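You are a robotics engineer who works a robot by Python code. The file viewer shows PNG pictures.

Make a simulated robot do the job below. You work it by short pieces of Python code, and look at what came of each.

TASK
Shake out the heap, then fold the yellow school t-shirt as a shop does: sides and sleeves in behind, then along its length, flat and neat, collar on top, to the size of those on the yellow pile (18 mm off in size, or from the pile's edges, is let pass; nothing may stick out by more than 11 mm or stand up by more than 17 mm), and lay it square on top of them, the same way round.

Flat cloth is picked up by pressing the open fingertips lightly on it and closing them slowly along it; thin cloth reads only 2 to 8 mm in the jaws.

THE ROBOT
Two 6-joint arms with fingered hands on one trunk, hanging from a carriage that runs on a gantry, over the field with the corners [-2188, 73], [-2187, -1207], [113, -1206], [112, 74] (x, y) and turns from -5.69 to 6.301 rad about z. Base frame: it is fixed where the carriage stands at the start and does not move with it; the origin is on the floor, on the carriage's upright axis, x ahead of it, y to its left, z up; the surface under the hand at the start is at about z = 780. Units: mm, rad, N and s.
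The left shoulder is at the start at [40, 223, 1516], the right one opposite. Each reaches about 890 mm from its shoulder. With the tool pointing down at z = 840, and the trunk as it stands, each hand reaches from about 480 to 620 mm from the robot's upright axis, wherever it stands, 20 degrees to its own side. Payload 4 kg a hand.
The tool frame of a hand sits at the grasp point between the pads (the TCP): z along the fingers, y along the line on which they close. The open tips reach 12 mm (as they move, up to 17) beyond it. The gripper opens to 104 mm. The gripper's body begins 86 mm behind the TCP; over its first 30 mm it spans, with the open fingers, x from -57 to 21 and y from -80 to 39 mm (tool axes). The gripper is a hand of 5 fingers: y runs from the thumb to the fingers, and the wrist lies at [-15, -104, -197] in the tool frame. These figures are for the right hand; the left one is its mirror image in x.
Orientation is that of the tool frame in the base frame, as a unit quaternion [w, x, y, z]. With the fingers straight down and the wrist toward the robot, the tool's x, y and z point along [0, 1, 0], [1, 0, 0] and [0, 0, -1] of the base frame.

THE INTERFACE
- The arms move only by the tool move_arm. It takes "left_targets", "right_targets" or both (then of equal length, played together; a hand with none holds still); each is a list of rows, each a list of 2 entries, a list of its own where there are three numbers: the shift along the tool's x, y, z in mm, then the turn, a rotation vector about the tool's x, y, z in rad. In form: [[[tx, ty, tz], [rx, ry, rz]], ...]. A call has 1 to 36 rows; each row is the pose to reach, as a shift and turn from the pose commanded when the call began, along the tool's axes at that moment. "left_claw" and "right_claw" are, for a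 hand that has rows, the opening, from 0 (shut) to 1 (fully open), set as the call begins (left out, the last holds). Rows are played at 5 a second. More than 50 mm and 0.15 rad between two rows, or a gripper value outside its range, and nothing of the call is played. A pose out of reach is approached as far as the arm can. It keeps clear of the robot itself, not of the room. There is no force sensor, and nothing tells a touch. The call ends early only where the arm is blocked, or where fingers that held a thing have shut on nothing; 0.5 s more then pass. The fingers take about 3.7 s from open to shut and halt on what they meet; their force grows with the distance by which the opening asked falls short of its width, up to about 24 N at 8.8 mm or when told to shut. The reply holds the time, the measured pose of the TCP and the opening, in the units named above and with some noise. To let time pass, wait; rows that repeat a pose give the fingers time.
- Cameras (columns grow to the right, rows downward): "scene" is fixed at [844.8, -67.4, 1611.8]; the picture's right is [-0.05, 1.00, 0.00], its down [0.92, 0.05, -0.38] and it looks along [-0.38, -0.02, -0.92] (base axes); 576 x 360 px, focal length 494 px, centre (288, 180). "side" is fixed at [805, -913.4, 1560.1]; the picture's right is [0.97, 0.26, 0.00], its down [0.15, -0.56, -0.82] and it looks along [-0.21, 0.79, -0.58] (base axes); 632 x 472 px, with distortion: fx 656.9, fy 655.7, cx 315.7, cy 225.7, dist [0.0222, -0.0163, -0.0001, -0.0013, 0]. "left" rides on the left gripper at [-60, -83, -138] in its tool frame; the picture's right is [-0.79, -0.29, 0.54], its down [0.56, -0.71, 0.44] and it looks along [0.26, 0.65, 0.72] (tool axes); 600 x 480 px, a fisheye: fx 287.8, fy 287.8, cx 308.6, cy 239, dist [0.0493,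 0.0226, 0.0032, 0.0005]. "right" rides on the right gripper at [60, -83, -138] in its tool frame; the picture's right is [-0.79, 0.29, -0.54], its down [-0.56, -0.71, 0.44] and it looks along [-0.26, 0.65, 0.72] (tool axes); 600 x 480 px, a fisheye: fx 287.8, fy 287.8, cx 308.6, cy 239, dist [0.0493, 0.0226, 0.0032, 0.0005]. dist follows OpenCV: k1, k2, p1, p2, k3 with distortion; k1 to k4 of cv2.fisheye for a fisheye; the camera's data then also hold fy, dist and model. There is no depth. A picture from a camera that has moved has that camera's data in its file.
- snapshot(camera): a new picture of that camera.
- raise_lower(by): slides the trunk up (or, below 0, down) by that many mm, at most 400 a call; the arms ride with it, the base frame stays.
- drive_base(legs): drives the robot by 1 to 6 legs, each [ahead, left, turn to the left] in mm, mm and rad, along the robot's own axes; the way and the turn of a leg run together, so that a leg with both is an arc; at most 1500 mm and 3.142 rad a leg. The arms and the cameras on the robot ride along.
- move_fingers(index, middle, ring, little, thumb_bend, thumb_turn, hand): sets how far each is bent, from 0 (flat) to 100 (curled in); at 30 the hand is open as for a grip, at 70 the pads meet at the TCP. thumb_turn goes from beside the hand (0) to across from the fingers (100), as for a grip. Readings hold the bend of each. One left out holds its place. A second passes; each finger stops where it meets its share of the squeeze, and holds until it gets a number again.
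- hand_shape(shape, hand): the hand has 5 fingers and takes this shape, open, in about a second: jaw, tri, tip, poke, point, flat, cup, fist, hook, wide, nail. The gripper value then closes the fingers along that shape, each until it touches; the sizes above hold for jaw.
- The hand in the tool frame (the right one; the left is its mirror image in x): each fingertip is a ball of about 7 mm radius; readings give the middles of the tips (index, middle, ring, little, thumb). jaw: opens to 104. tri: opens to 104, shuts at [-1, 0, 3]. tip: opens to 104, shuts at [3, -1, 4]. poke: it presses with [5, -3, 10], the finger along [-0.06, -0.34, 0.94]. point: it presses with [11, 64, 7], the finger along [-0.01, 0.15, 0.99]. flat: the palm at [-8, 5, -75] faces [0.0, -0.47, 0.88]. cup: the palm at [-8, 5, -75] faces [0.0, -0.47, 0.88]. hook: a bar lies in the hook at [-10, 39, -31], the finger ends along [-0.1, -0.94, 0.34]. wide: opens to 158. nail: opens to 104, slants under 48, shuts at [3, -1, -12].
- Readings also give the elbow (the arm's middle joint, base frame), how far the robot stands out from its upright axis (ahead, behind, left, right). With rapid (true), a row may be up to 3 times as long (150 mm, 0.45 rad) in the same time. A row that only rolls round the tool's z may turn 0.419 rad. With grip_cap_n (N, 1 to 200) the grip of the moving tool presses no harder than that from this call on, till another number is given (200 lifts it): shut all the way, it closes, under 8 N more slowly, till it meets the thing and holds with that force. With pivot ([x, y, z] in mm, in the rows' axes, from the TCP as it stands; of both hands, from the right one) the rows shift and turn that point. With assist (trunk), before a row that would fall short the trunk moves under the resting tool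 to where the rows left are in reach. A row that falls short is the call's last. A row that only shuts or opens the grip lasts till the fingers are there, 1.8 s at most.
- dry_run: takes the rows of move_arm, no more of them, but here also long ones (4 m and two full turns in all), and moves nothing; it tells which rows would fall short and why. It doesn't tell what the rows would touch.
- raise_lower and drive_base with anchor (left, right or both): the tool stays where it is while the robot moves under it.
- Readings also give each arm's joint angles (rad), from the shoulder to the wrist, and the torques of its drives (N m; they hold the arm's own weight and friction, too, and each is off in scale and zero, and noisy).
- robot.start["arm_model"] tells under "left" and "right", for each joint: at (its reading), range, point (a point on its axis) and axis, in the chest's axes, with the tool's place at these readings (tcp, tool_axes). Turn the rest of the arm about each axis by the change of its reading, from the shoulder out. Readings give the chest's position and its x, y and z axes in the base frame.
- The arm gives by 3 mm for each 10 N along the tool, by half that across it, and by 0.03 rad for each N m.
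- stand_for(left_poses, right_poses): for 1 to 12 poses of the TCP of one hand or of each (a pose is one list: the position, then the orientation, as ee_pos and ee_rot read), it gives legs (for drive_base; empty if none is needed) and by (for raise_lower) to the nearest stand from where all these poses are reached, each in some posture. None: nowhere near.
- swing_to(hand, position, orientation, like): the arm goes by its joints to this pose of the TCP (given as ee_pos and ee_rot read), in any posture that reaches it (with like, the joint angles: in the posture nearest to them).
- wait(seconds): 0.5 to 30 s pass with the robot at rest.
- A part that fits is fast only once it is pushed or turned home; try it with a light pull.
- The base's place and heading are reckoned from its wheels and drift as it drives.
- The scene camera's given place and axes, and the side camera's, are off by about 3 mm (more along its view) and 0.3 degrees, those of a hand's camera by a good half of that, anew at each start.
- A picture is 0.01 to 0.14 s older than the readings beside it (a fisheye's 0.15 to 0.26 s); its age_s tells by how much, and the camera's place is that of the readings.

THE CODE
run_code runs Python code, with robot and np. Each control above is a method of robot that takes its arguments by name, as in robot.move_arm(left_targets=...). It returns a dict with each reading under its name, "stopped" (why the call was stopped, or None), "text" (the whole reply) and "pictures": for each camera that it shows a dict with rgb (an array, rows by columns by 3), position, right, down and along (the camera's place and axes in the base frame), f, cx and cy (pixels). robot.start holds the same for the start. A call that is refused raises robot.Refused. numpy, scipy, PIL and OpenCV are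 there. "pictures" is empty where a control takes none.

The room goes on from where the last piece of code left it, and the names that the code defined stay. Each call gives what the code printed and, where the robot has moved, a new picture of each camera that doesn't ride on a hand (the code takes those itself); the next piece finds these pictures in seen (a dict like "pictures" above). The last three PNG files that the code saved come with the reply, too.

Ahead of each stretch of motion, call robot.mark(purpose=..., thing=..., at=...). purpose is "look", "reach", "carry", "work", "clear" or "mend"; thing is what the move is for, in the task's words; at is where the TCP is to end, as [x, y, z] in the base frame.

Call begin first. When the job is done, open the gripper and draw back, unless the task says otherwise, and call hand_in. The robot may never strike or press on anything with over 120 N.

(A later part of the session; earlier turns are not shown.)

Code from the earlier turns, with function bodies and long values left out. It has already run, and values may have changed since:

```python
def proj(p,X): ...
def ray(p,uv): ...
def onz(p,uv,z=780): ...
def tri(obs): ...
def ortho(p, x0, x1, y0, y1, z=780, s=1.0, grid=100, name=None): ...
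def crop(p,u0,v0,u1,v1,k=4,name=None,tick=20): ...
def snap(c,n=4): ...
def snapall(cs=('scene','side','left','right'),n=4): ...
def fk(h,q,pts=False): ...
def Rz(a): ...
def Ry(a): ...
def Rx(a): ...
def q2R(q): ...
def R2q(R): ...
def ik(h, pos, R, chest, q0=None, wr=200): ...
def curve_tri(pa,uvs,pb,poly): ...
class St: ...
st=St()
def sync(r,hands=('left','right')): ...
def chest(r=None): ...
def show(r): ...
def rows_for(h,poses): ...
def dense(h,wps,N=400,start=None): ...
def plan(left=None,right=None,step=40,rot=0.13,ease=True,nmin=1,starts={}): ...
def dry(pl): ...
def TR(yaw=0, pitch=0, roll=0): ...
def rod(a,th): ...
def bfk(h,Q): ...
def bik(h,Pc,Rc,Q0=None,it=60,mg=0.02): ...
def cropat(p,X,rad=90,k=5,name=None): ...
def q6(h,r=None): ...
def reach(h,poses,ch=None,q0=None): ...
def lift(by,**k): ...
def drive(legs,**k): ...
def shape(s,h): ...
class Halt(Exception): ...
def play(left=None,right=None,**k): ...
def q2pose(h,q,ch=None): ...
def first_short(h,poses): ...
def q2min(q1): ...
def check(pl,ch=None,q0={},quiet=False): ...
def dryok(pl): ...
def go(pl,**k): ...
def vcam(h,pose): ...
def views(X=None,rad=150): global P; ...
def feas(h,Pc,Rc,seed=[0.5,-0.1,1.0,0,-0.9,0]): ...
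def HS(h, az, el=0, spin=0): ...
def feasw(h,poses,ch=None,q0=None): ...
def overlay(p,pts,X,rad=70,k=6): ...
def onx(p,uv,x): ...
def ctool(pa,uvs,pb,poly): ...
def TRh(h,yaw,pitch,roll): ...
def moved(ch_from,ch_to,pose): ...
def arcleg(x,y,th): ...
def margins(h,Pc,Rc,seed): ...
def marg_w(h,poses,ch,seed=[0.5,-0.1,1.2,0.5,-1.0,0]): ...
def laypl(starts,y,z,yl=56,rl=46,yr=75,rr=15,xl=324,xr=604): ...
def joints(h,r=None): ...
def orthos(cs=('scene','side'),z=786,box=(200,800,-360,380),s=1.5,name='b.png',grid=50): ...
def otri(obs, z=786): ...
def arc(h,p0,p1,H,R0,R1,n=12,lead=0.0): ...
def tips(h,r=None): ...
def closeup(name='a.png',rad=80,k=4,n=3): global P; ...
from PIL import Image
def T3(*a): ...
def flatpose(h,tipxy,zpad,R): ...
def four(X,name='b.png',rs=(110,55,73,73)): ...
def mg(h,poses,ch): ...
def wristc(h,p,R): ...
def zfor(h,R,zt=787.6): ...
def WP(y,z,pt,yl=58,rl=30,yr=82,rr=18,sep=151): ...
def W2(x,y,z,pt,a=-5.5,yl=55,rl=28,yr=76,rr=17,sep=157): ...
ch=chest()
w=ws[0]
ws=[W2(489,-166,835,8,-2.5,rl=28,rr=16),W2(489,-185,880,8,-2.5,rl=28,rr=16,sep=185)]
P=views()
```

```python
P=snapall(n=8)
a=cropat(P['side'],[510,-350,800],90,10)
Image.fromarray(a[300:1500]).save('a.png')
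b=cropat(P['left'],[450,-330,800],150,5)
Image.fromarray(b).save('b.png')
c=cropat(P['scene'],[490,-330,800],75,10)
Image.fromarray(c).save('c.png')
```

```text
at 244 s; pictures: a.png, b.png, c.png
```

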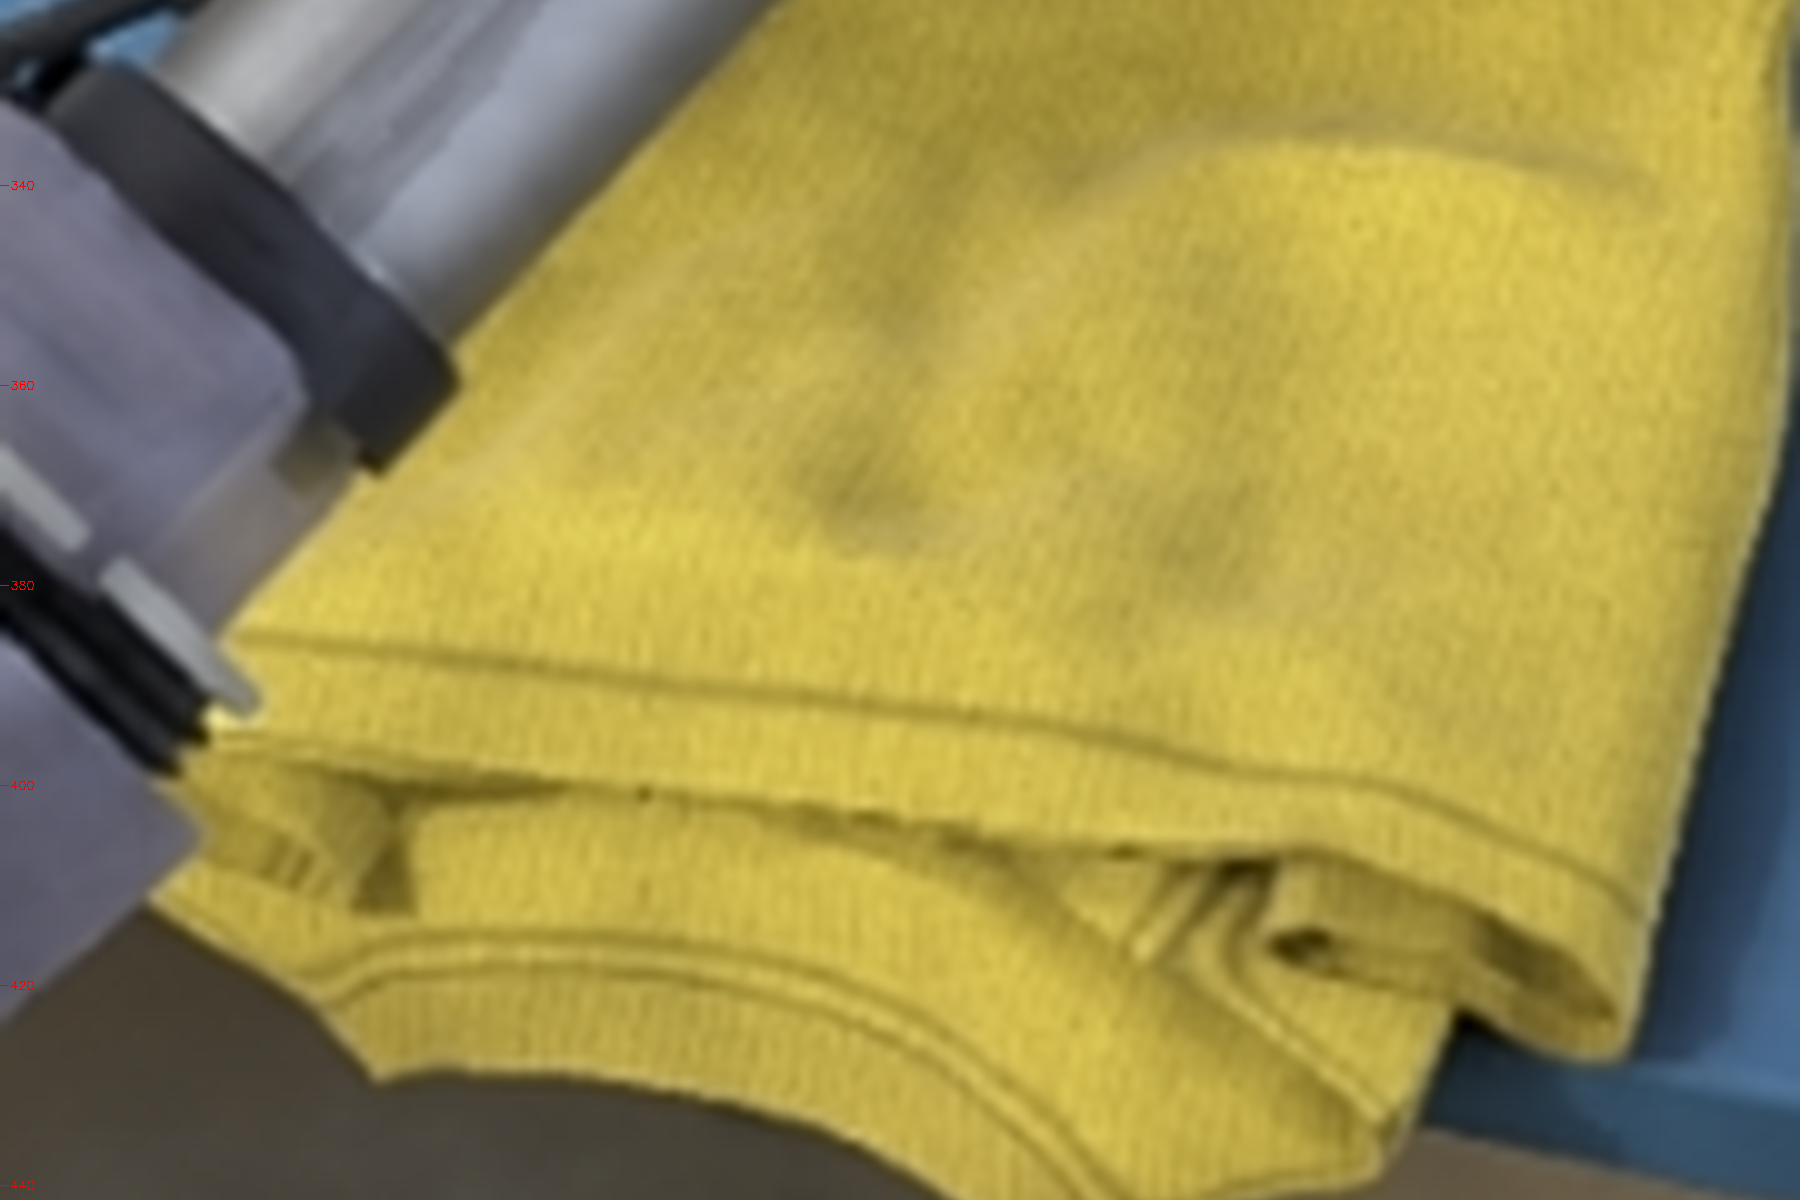

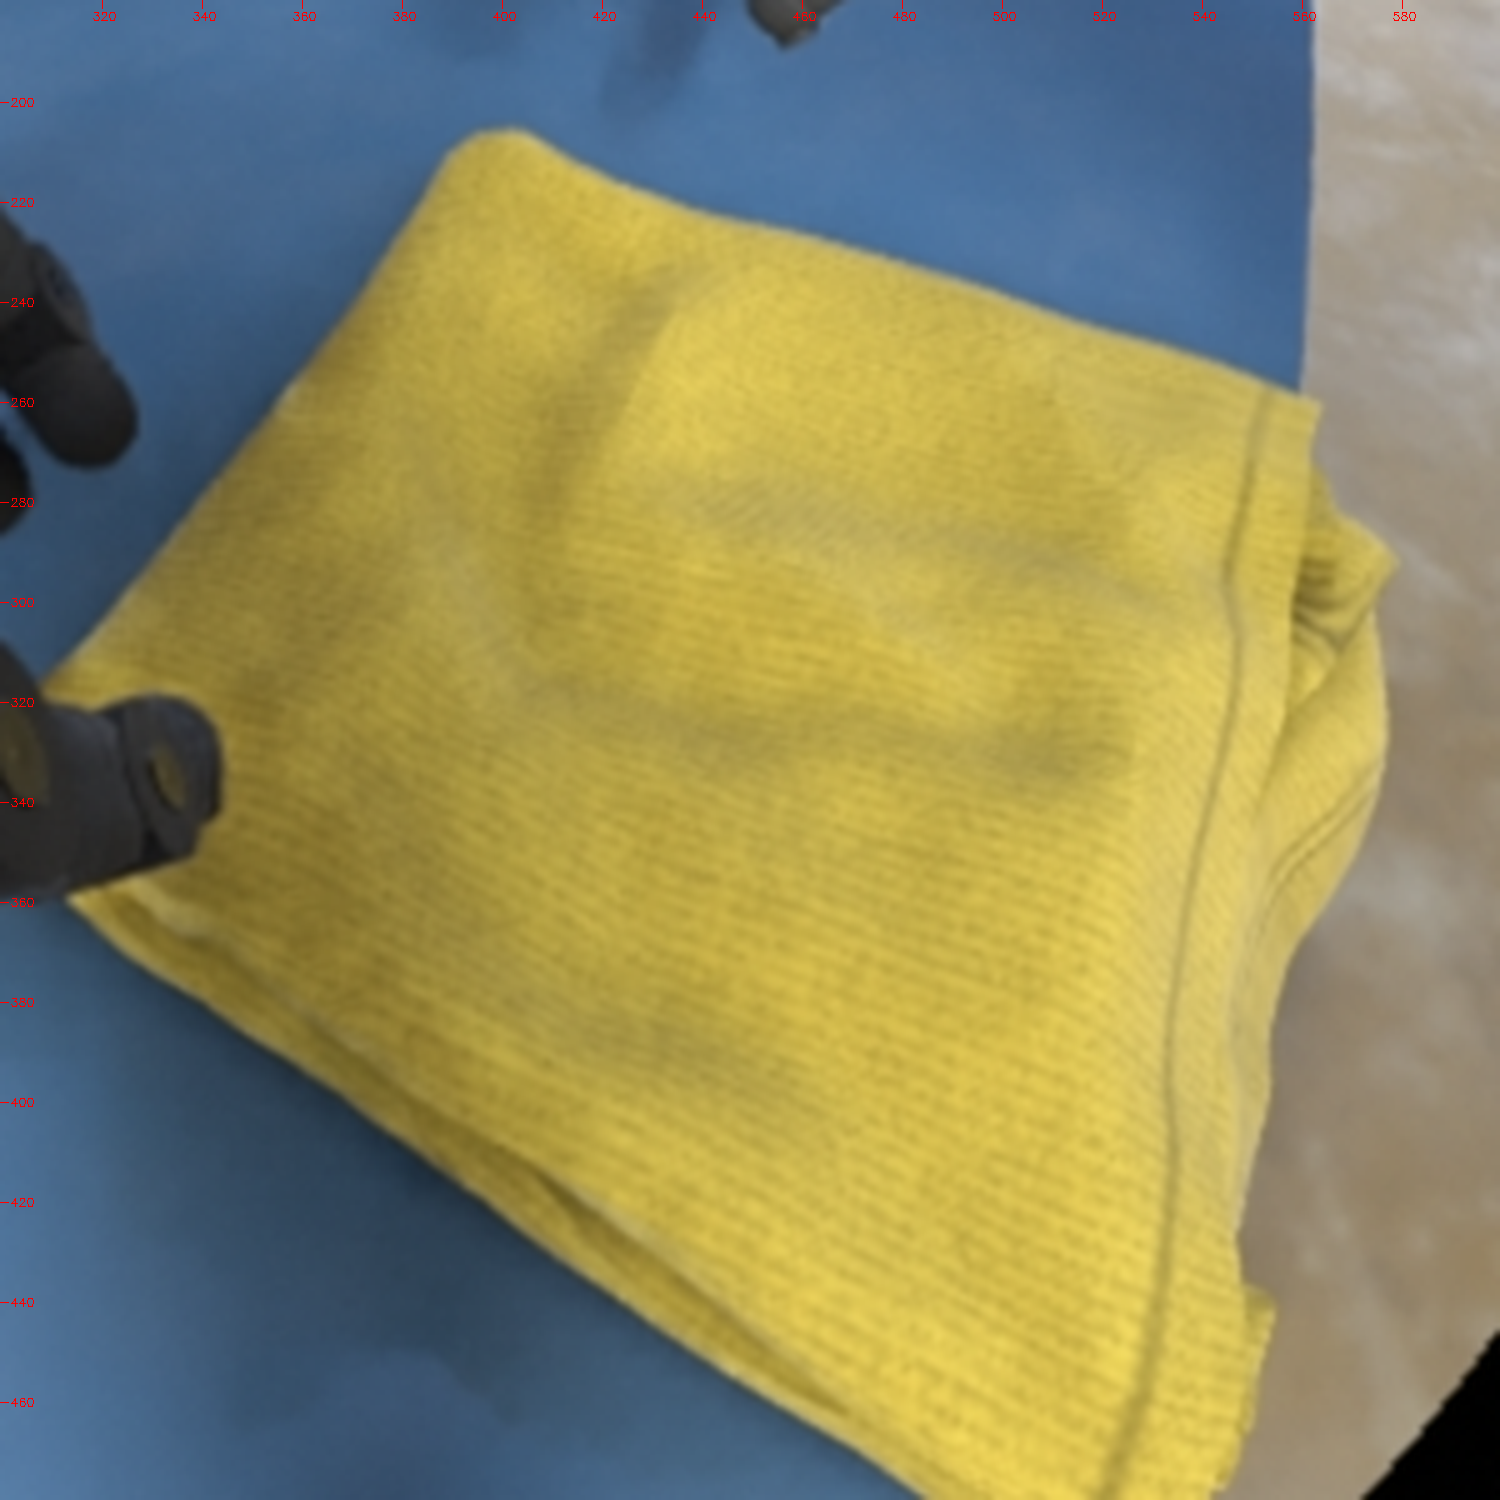

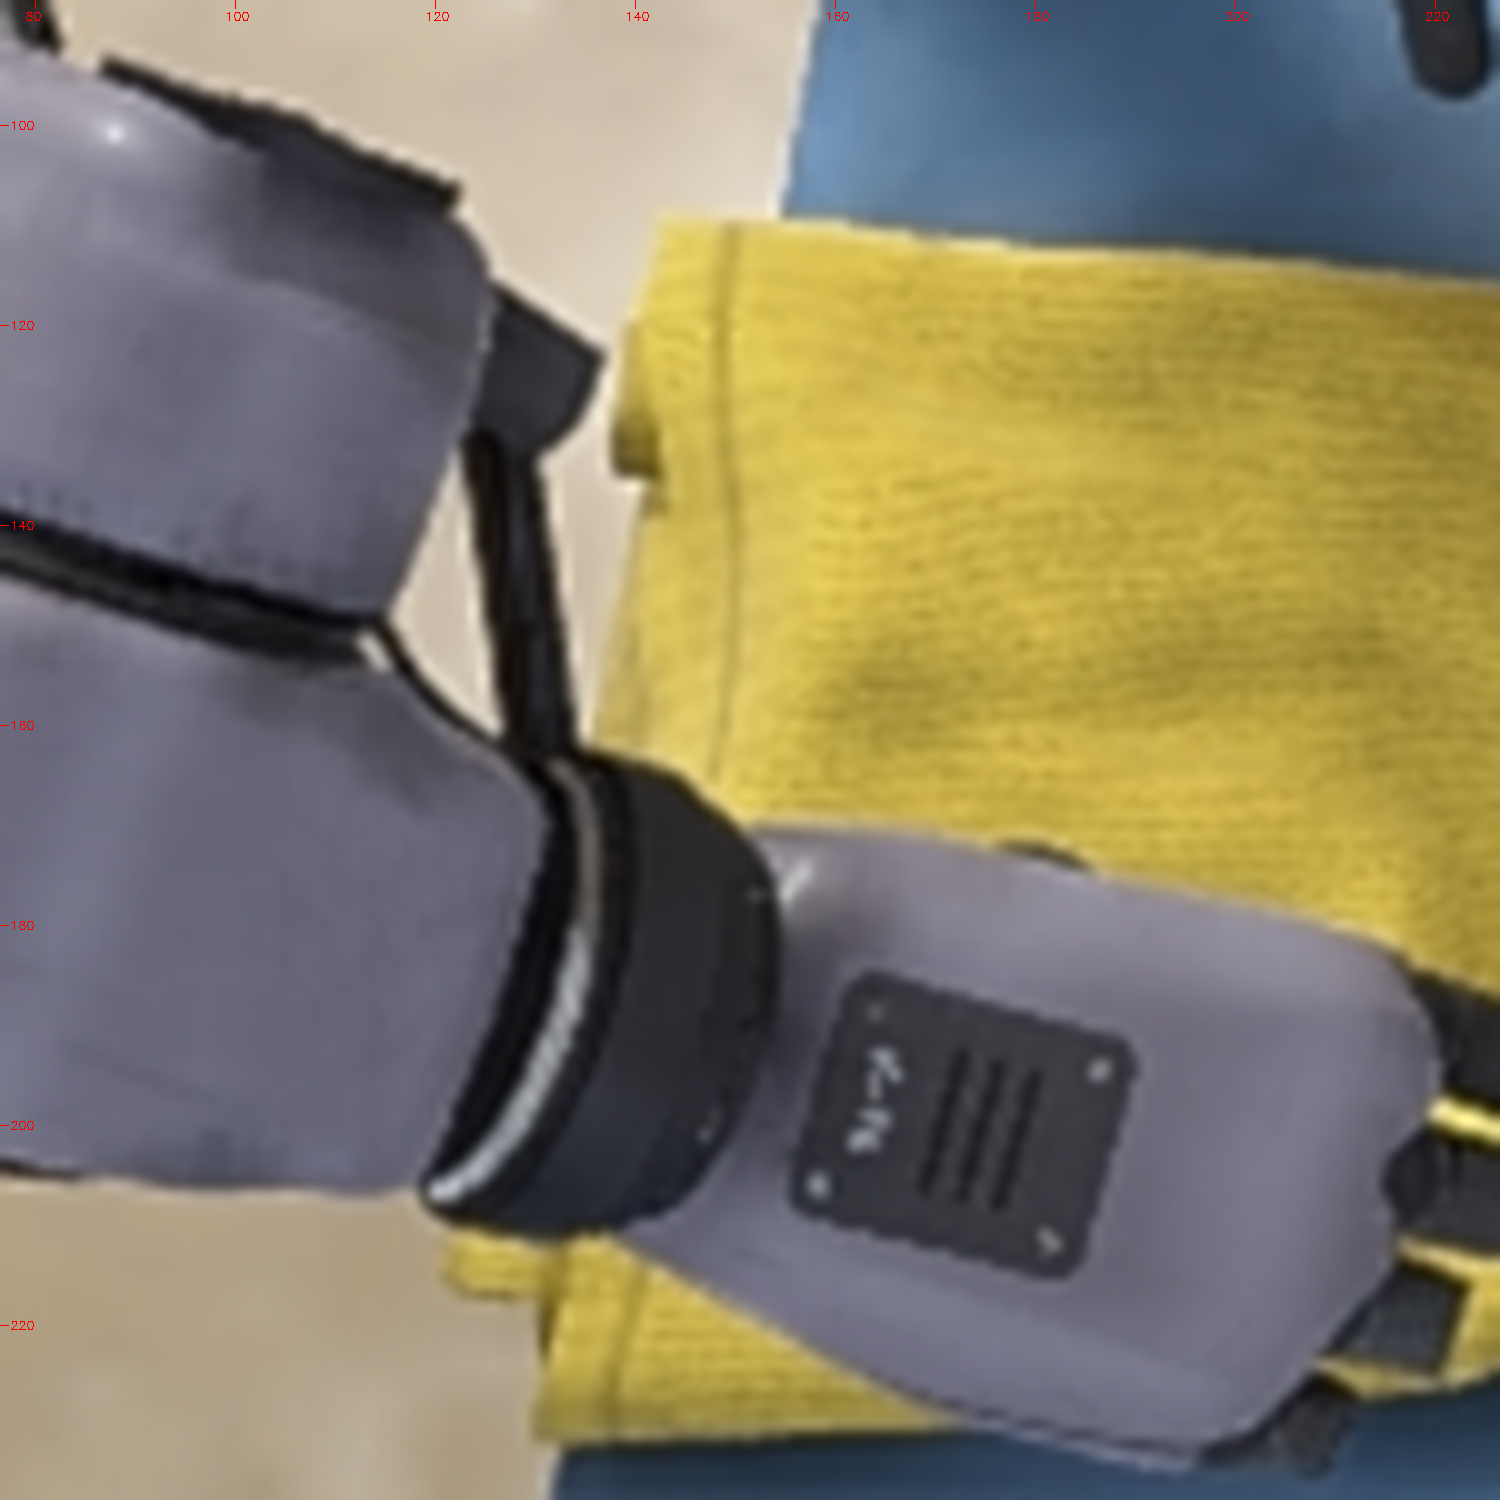

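```python
robot.mark(purpose='reach',thing='hem corners of the yellow t-shirt',at=[392,-352,800])
drive([arcleg(109,-930,0.854)])
P=views()
four([400,-360,800],'b.png',rs=(130,110,60,60))
four([600,-350,800],'c.png',rs=(110,80,60,60))
```

```text
t 246.4 stopped None chest [ 107.7   -929.5   1105.3      0.853]
  left [ 395.5 -345.7  879.7] err [0. 0. 0.] rot err 0.000 w 31.9 q [ 0.57 -0.08  0.    1.84  0.22 -1.55  0.35] elb [126.0, -613.0, 833.0]
  right [ 580.6 -353.7  880.1] err [0. 0. 0.] rot err 0.000 w 33.1 q [ 1.13 -0.31  0.    0.78  0.28 -1.21 -0.16] elb [426.0, -744.0, 993.0]
at 246 s; pictures: scene, side, a.png, b.png, c.png
```

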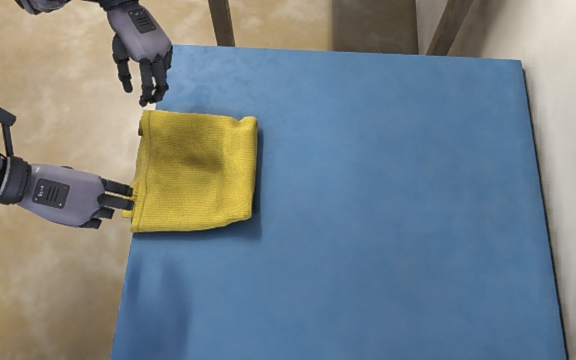

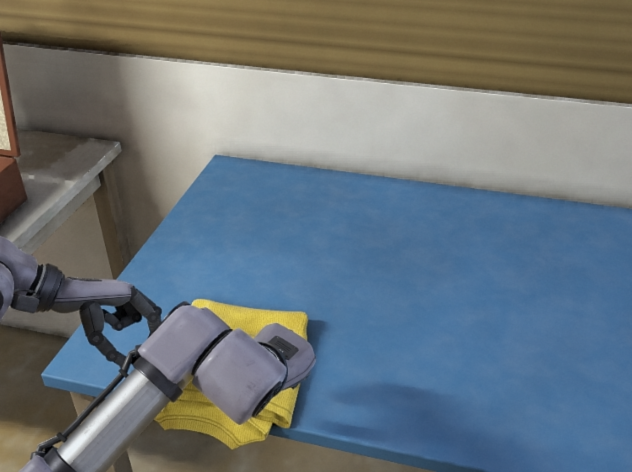

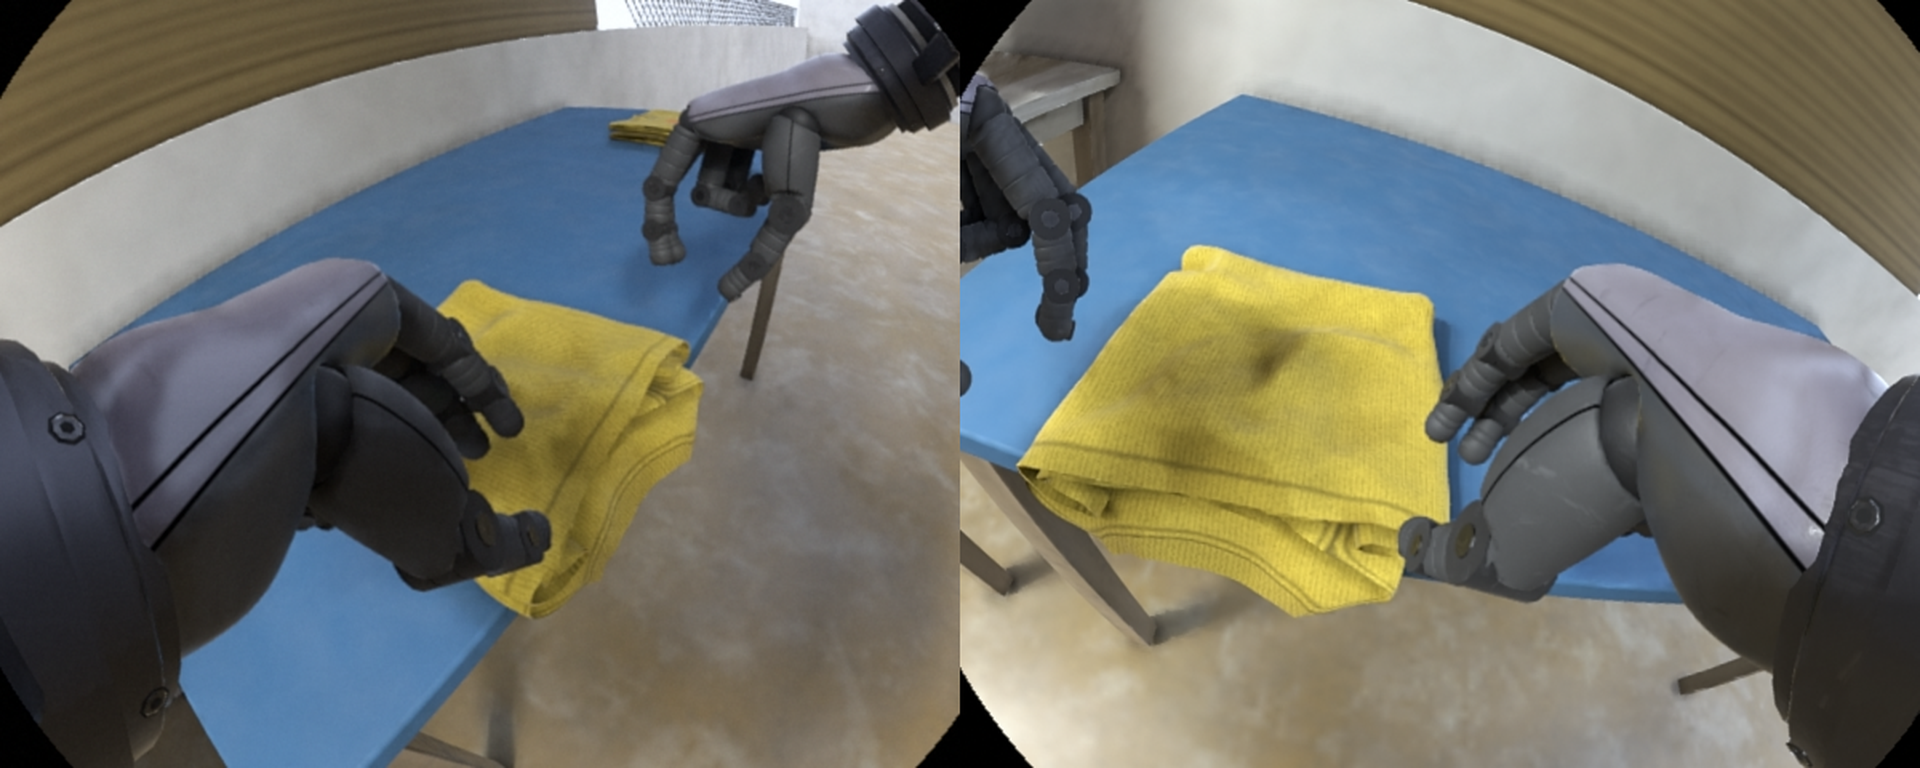

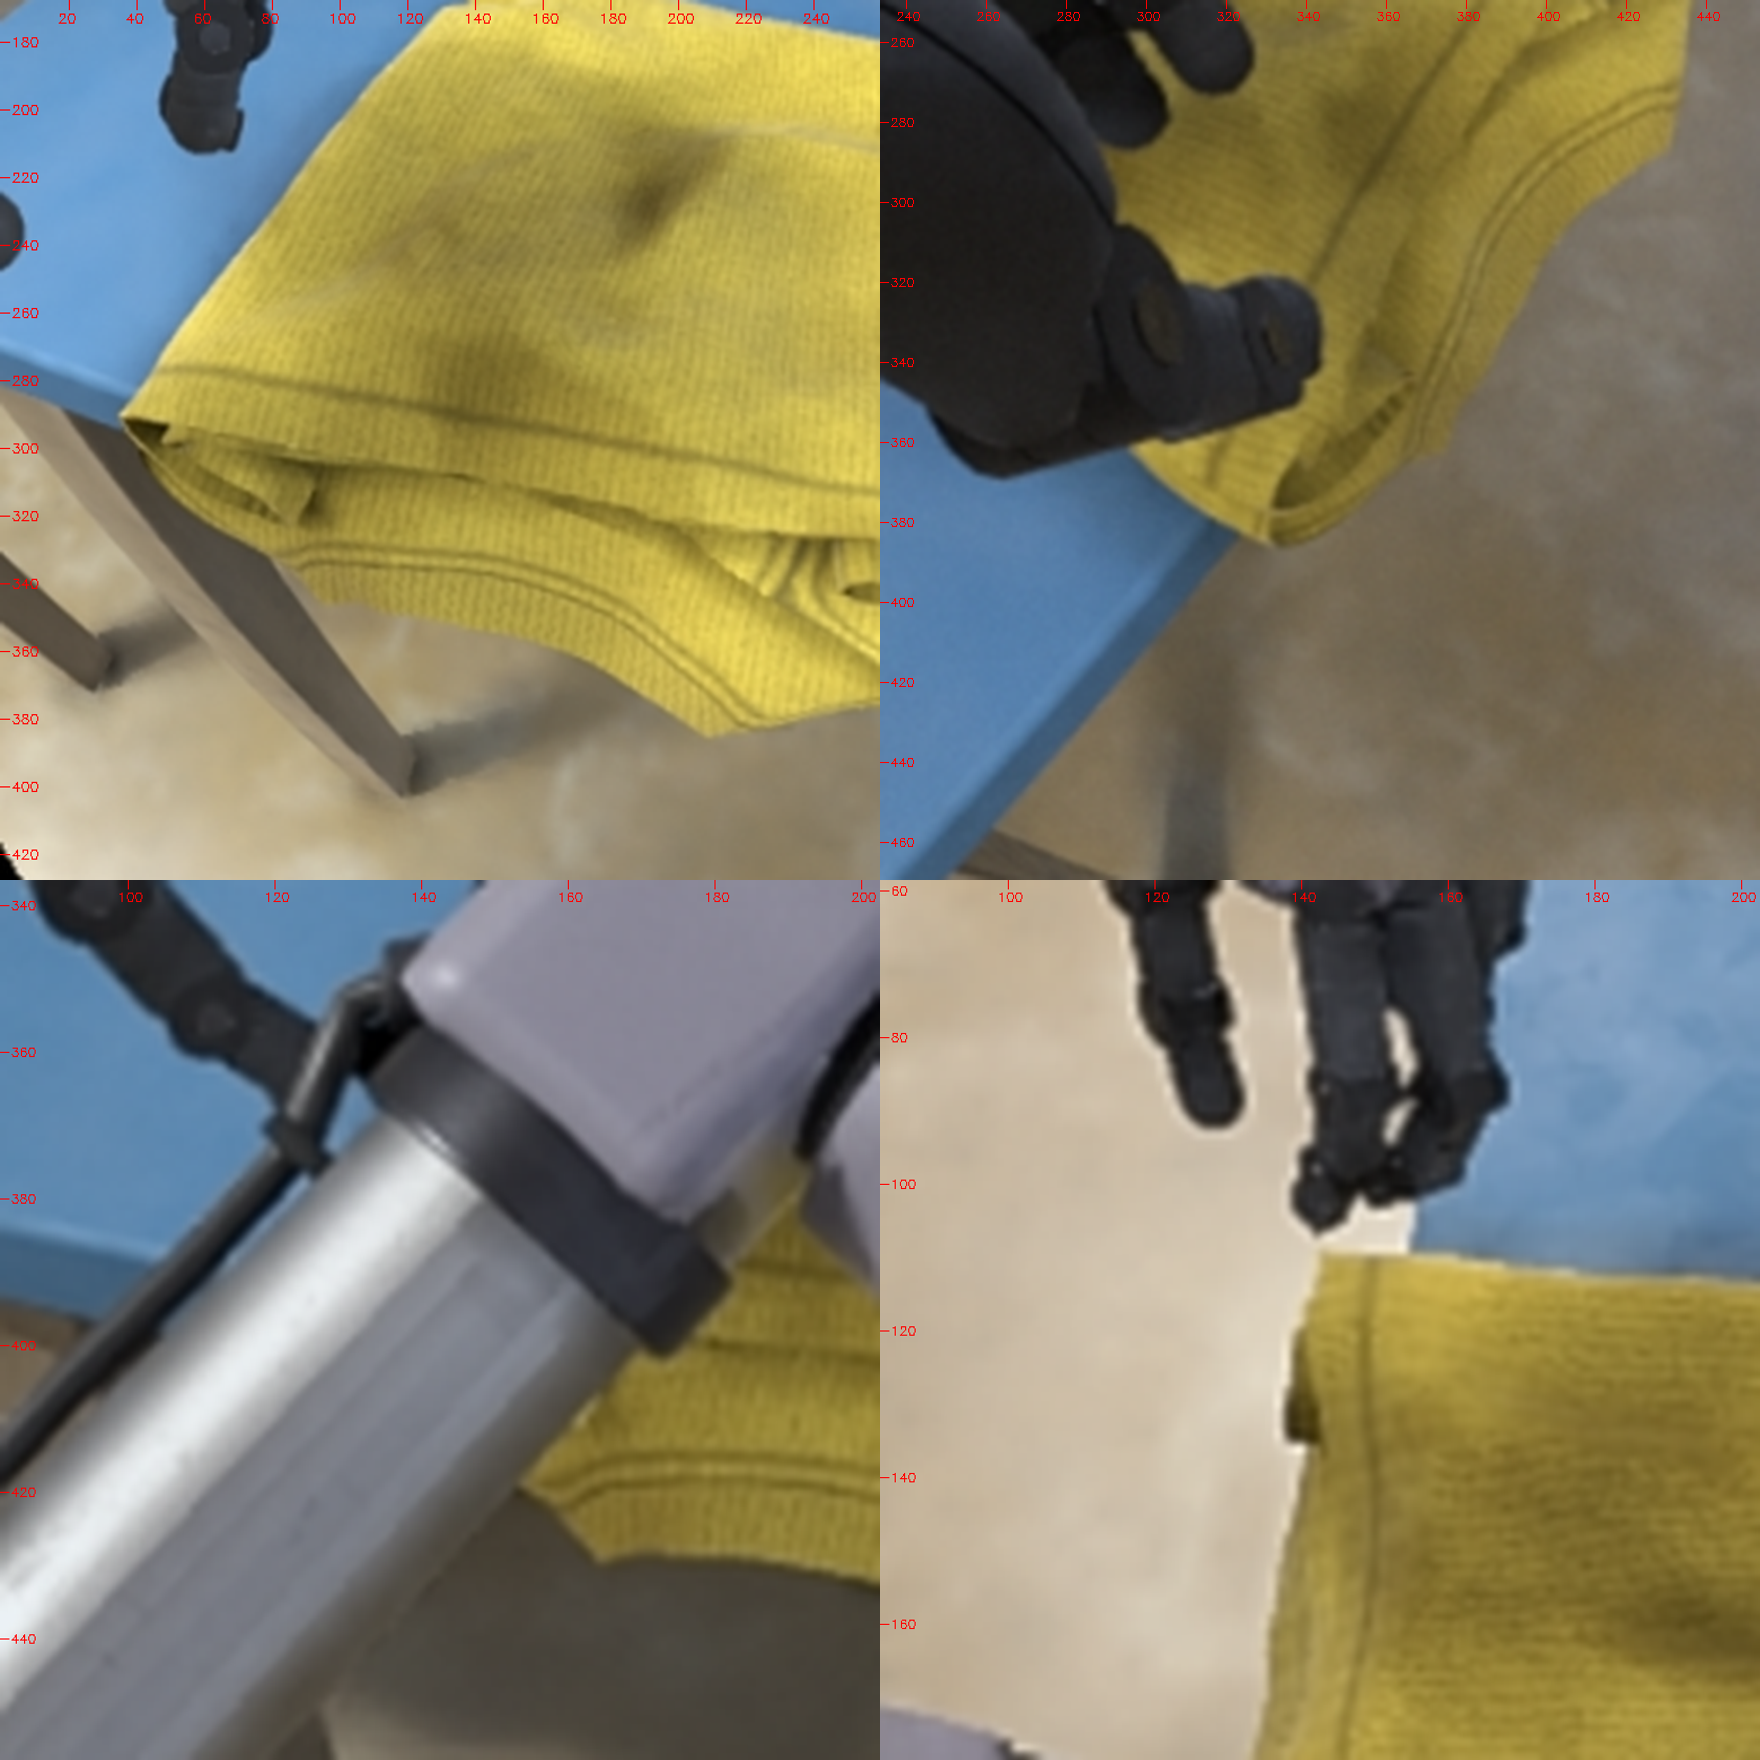

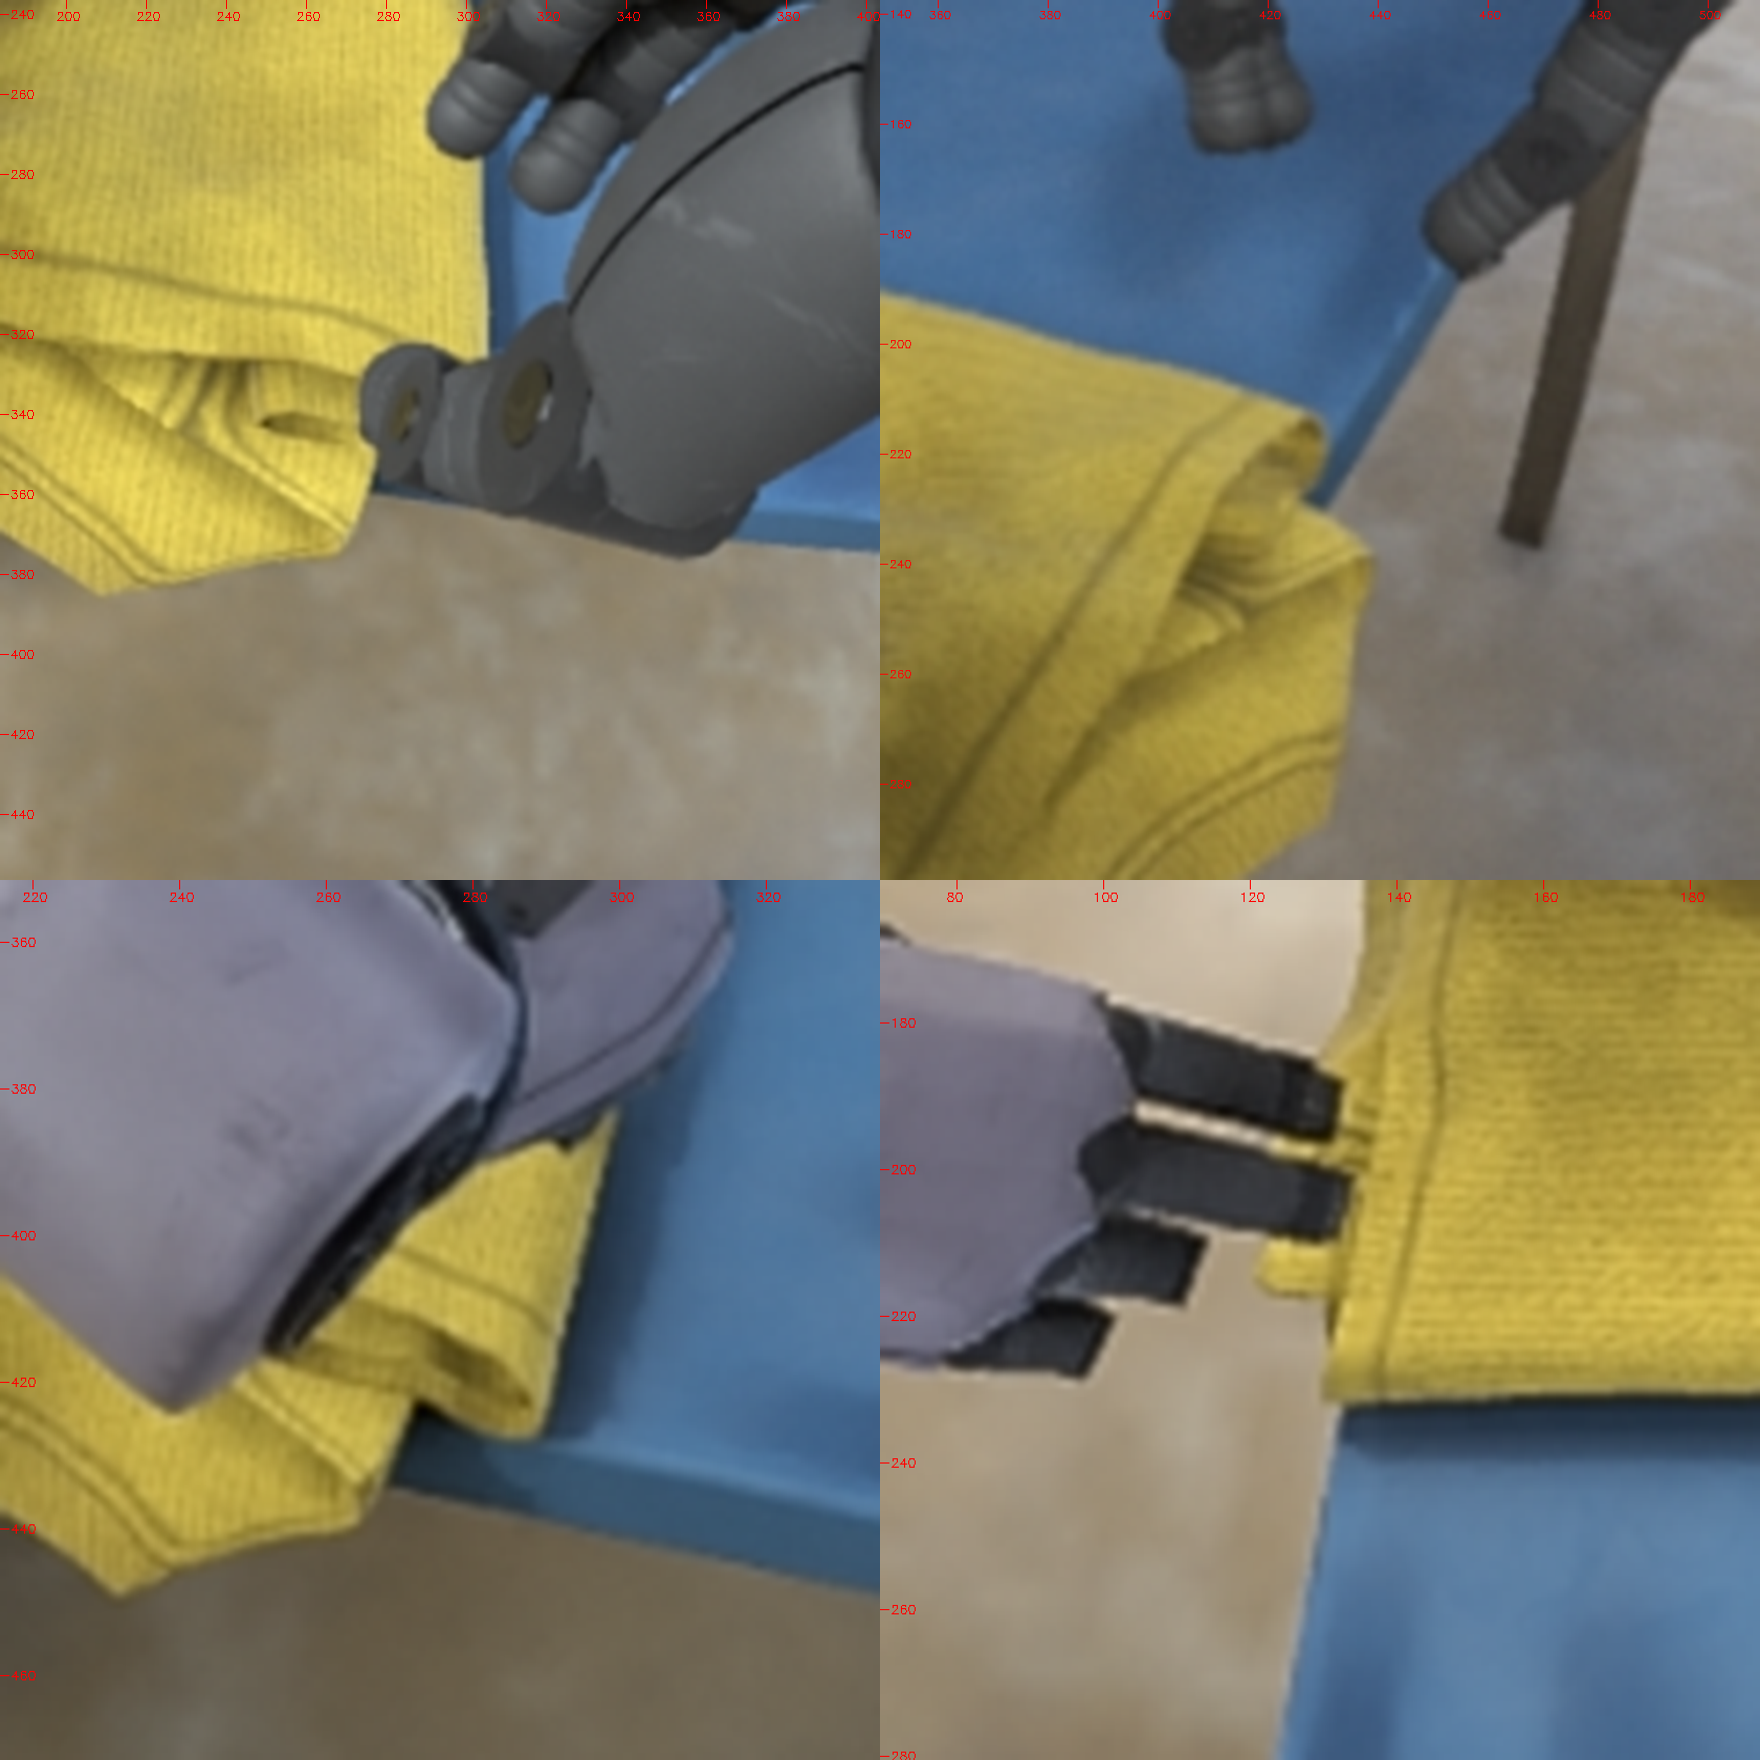

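```python
P=snapall(n=10); P33=P
crop(P['right'],25,260,145,360,14,'a.png',tick=10)
crop(P['left'],295,320,395,400,16,'b.png',tick=10)
print('near hem corner',T3(('right',36,291),('left',331,379),('scene',143,109.5)))
print('far hem corner',T3(('side',289,424),('left',430,220),('scene',130.5,231.5)))
print('far shoulder corner',T3(('side',264.5,438.5),('left',439,240),('right',268,375)))
print('near sleeve bit',T3(('right',89,322),('left',366,344),('scene',138,135)))
print('far flap roll',T3(('side',254,416),('right',249,342)))
```

```text
near hem corner (array([ 381.3, -362. ,  803. ]), [1.5, 1.3, 1.6])
far hem corner (array([ 614.5, -346.9,  790.1]), [3.1, 3.4, 3.7])
far shoulder corner (array([ 586. , -369.4,  782.4]), [1.4, 2.4, 2.8])
near sleeve bit (array([ 428.5, -365.9,  788.8]), [2.3, 3.3, 3.2])
far flap roll (array([ 563.6, -348.2,  794.8]), [1.9, 1.9])
at 246 s; pictures: a.png, b.png
```

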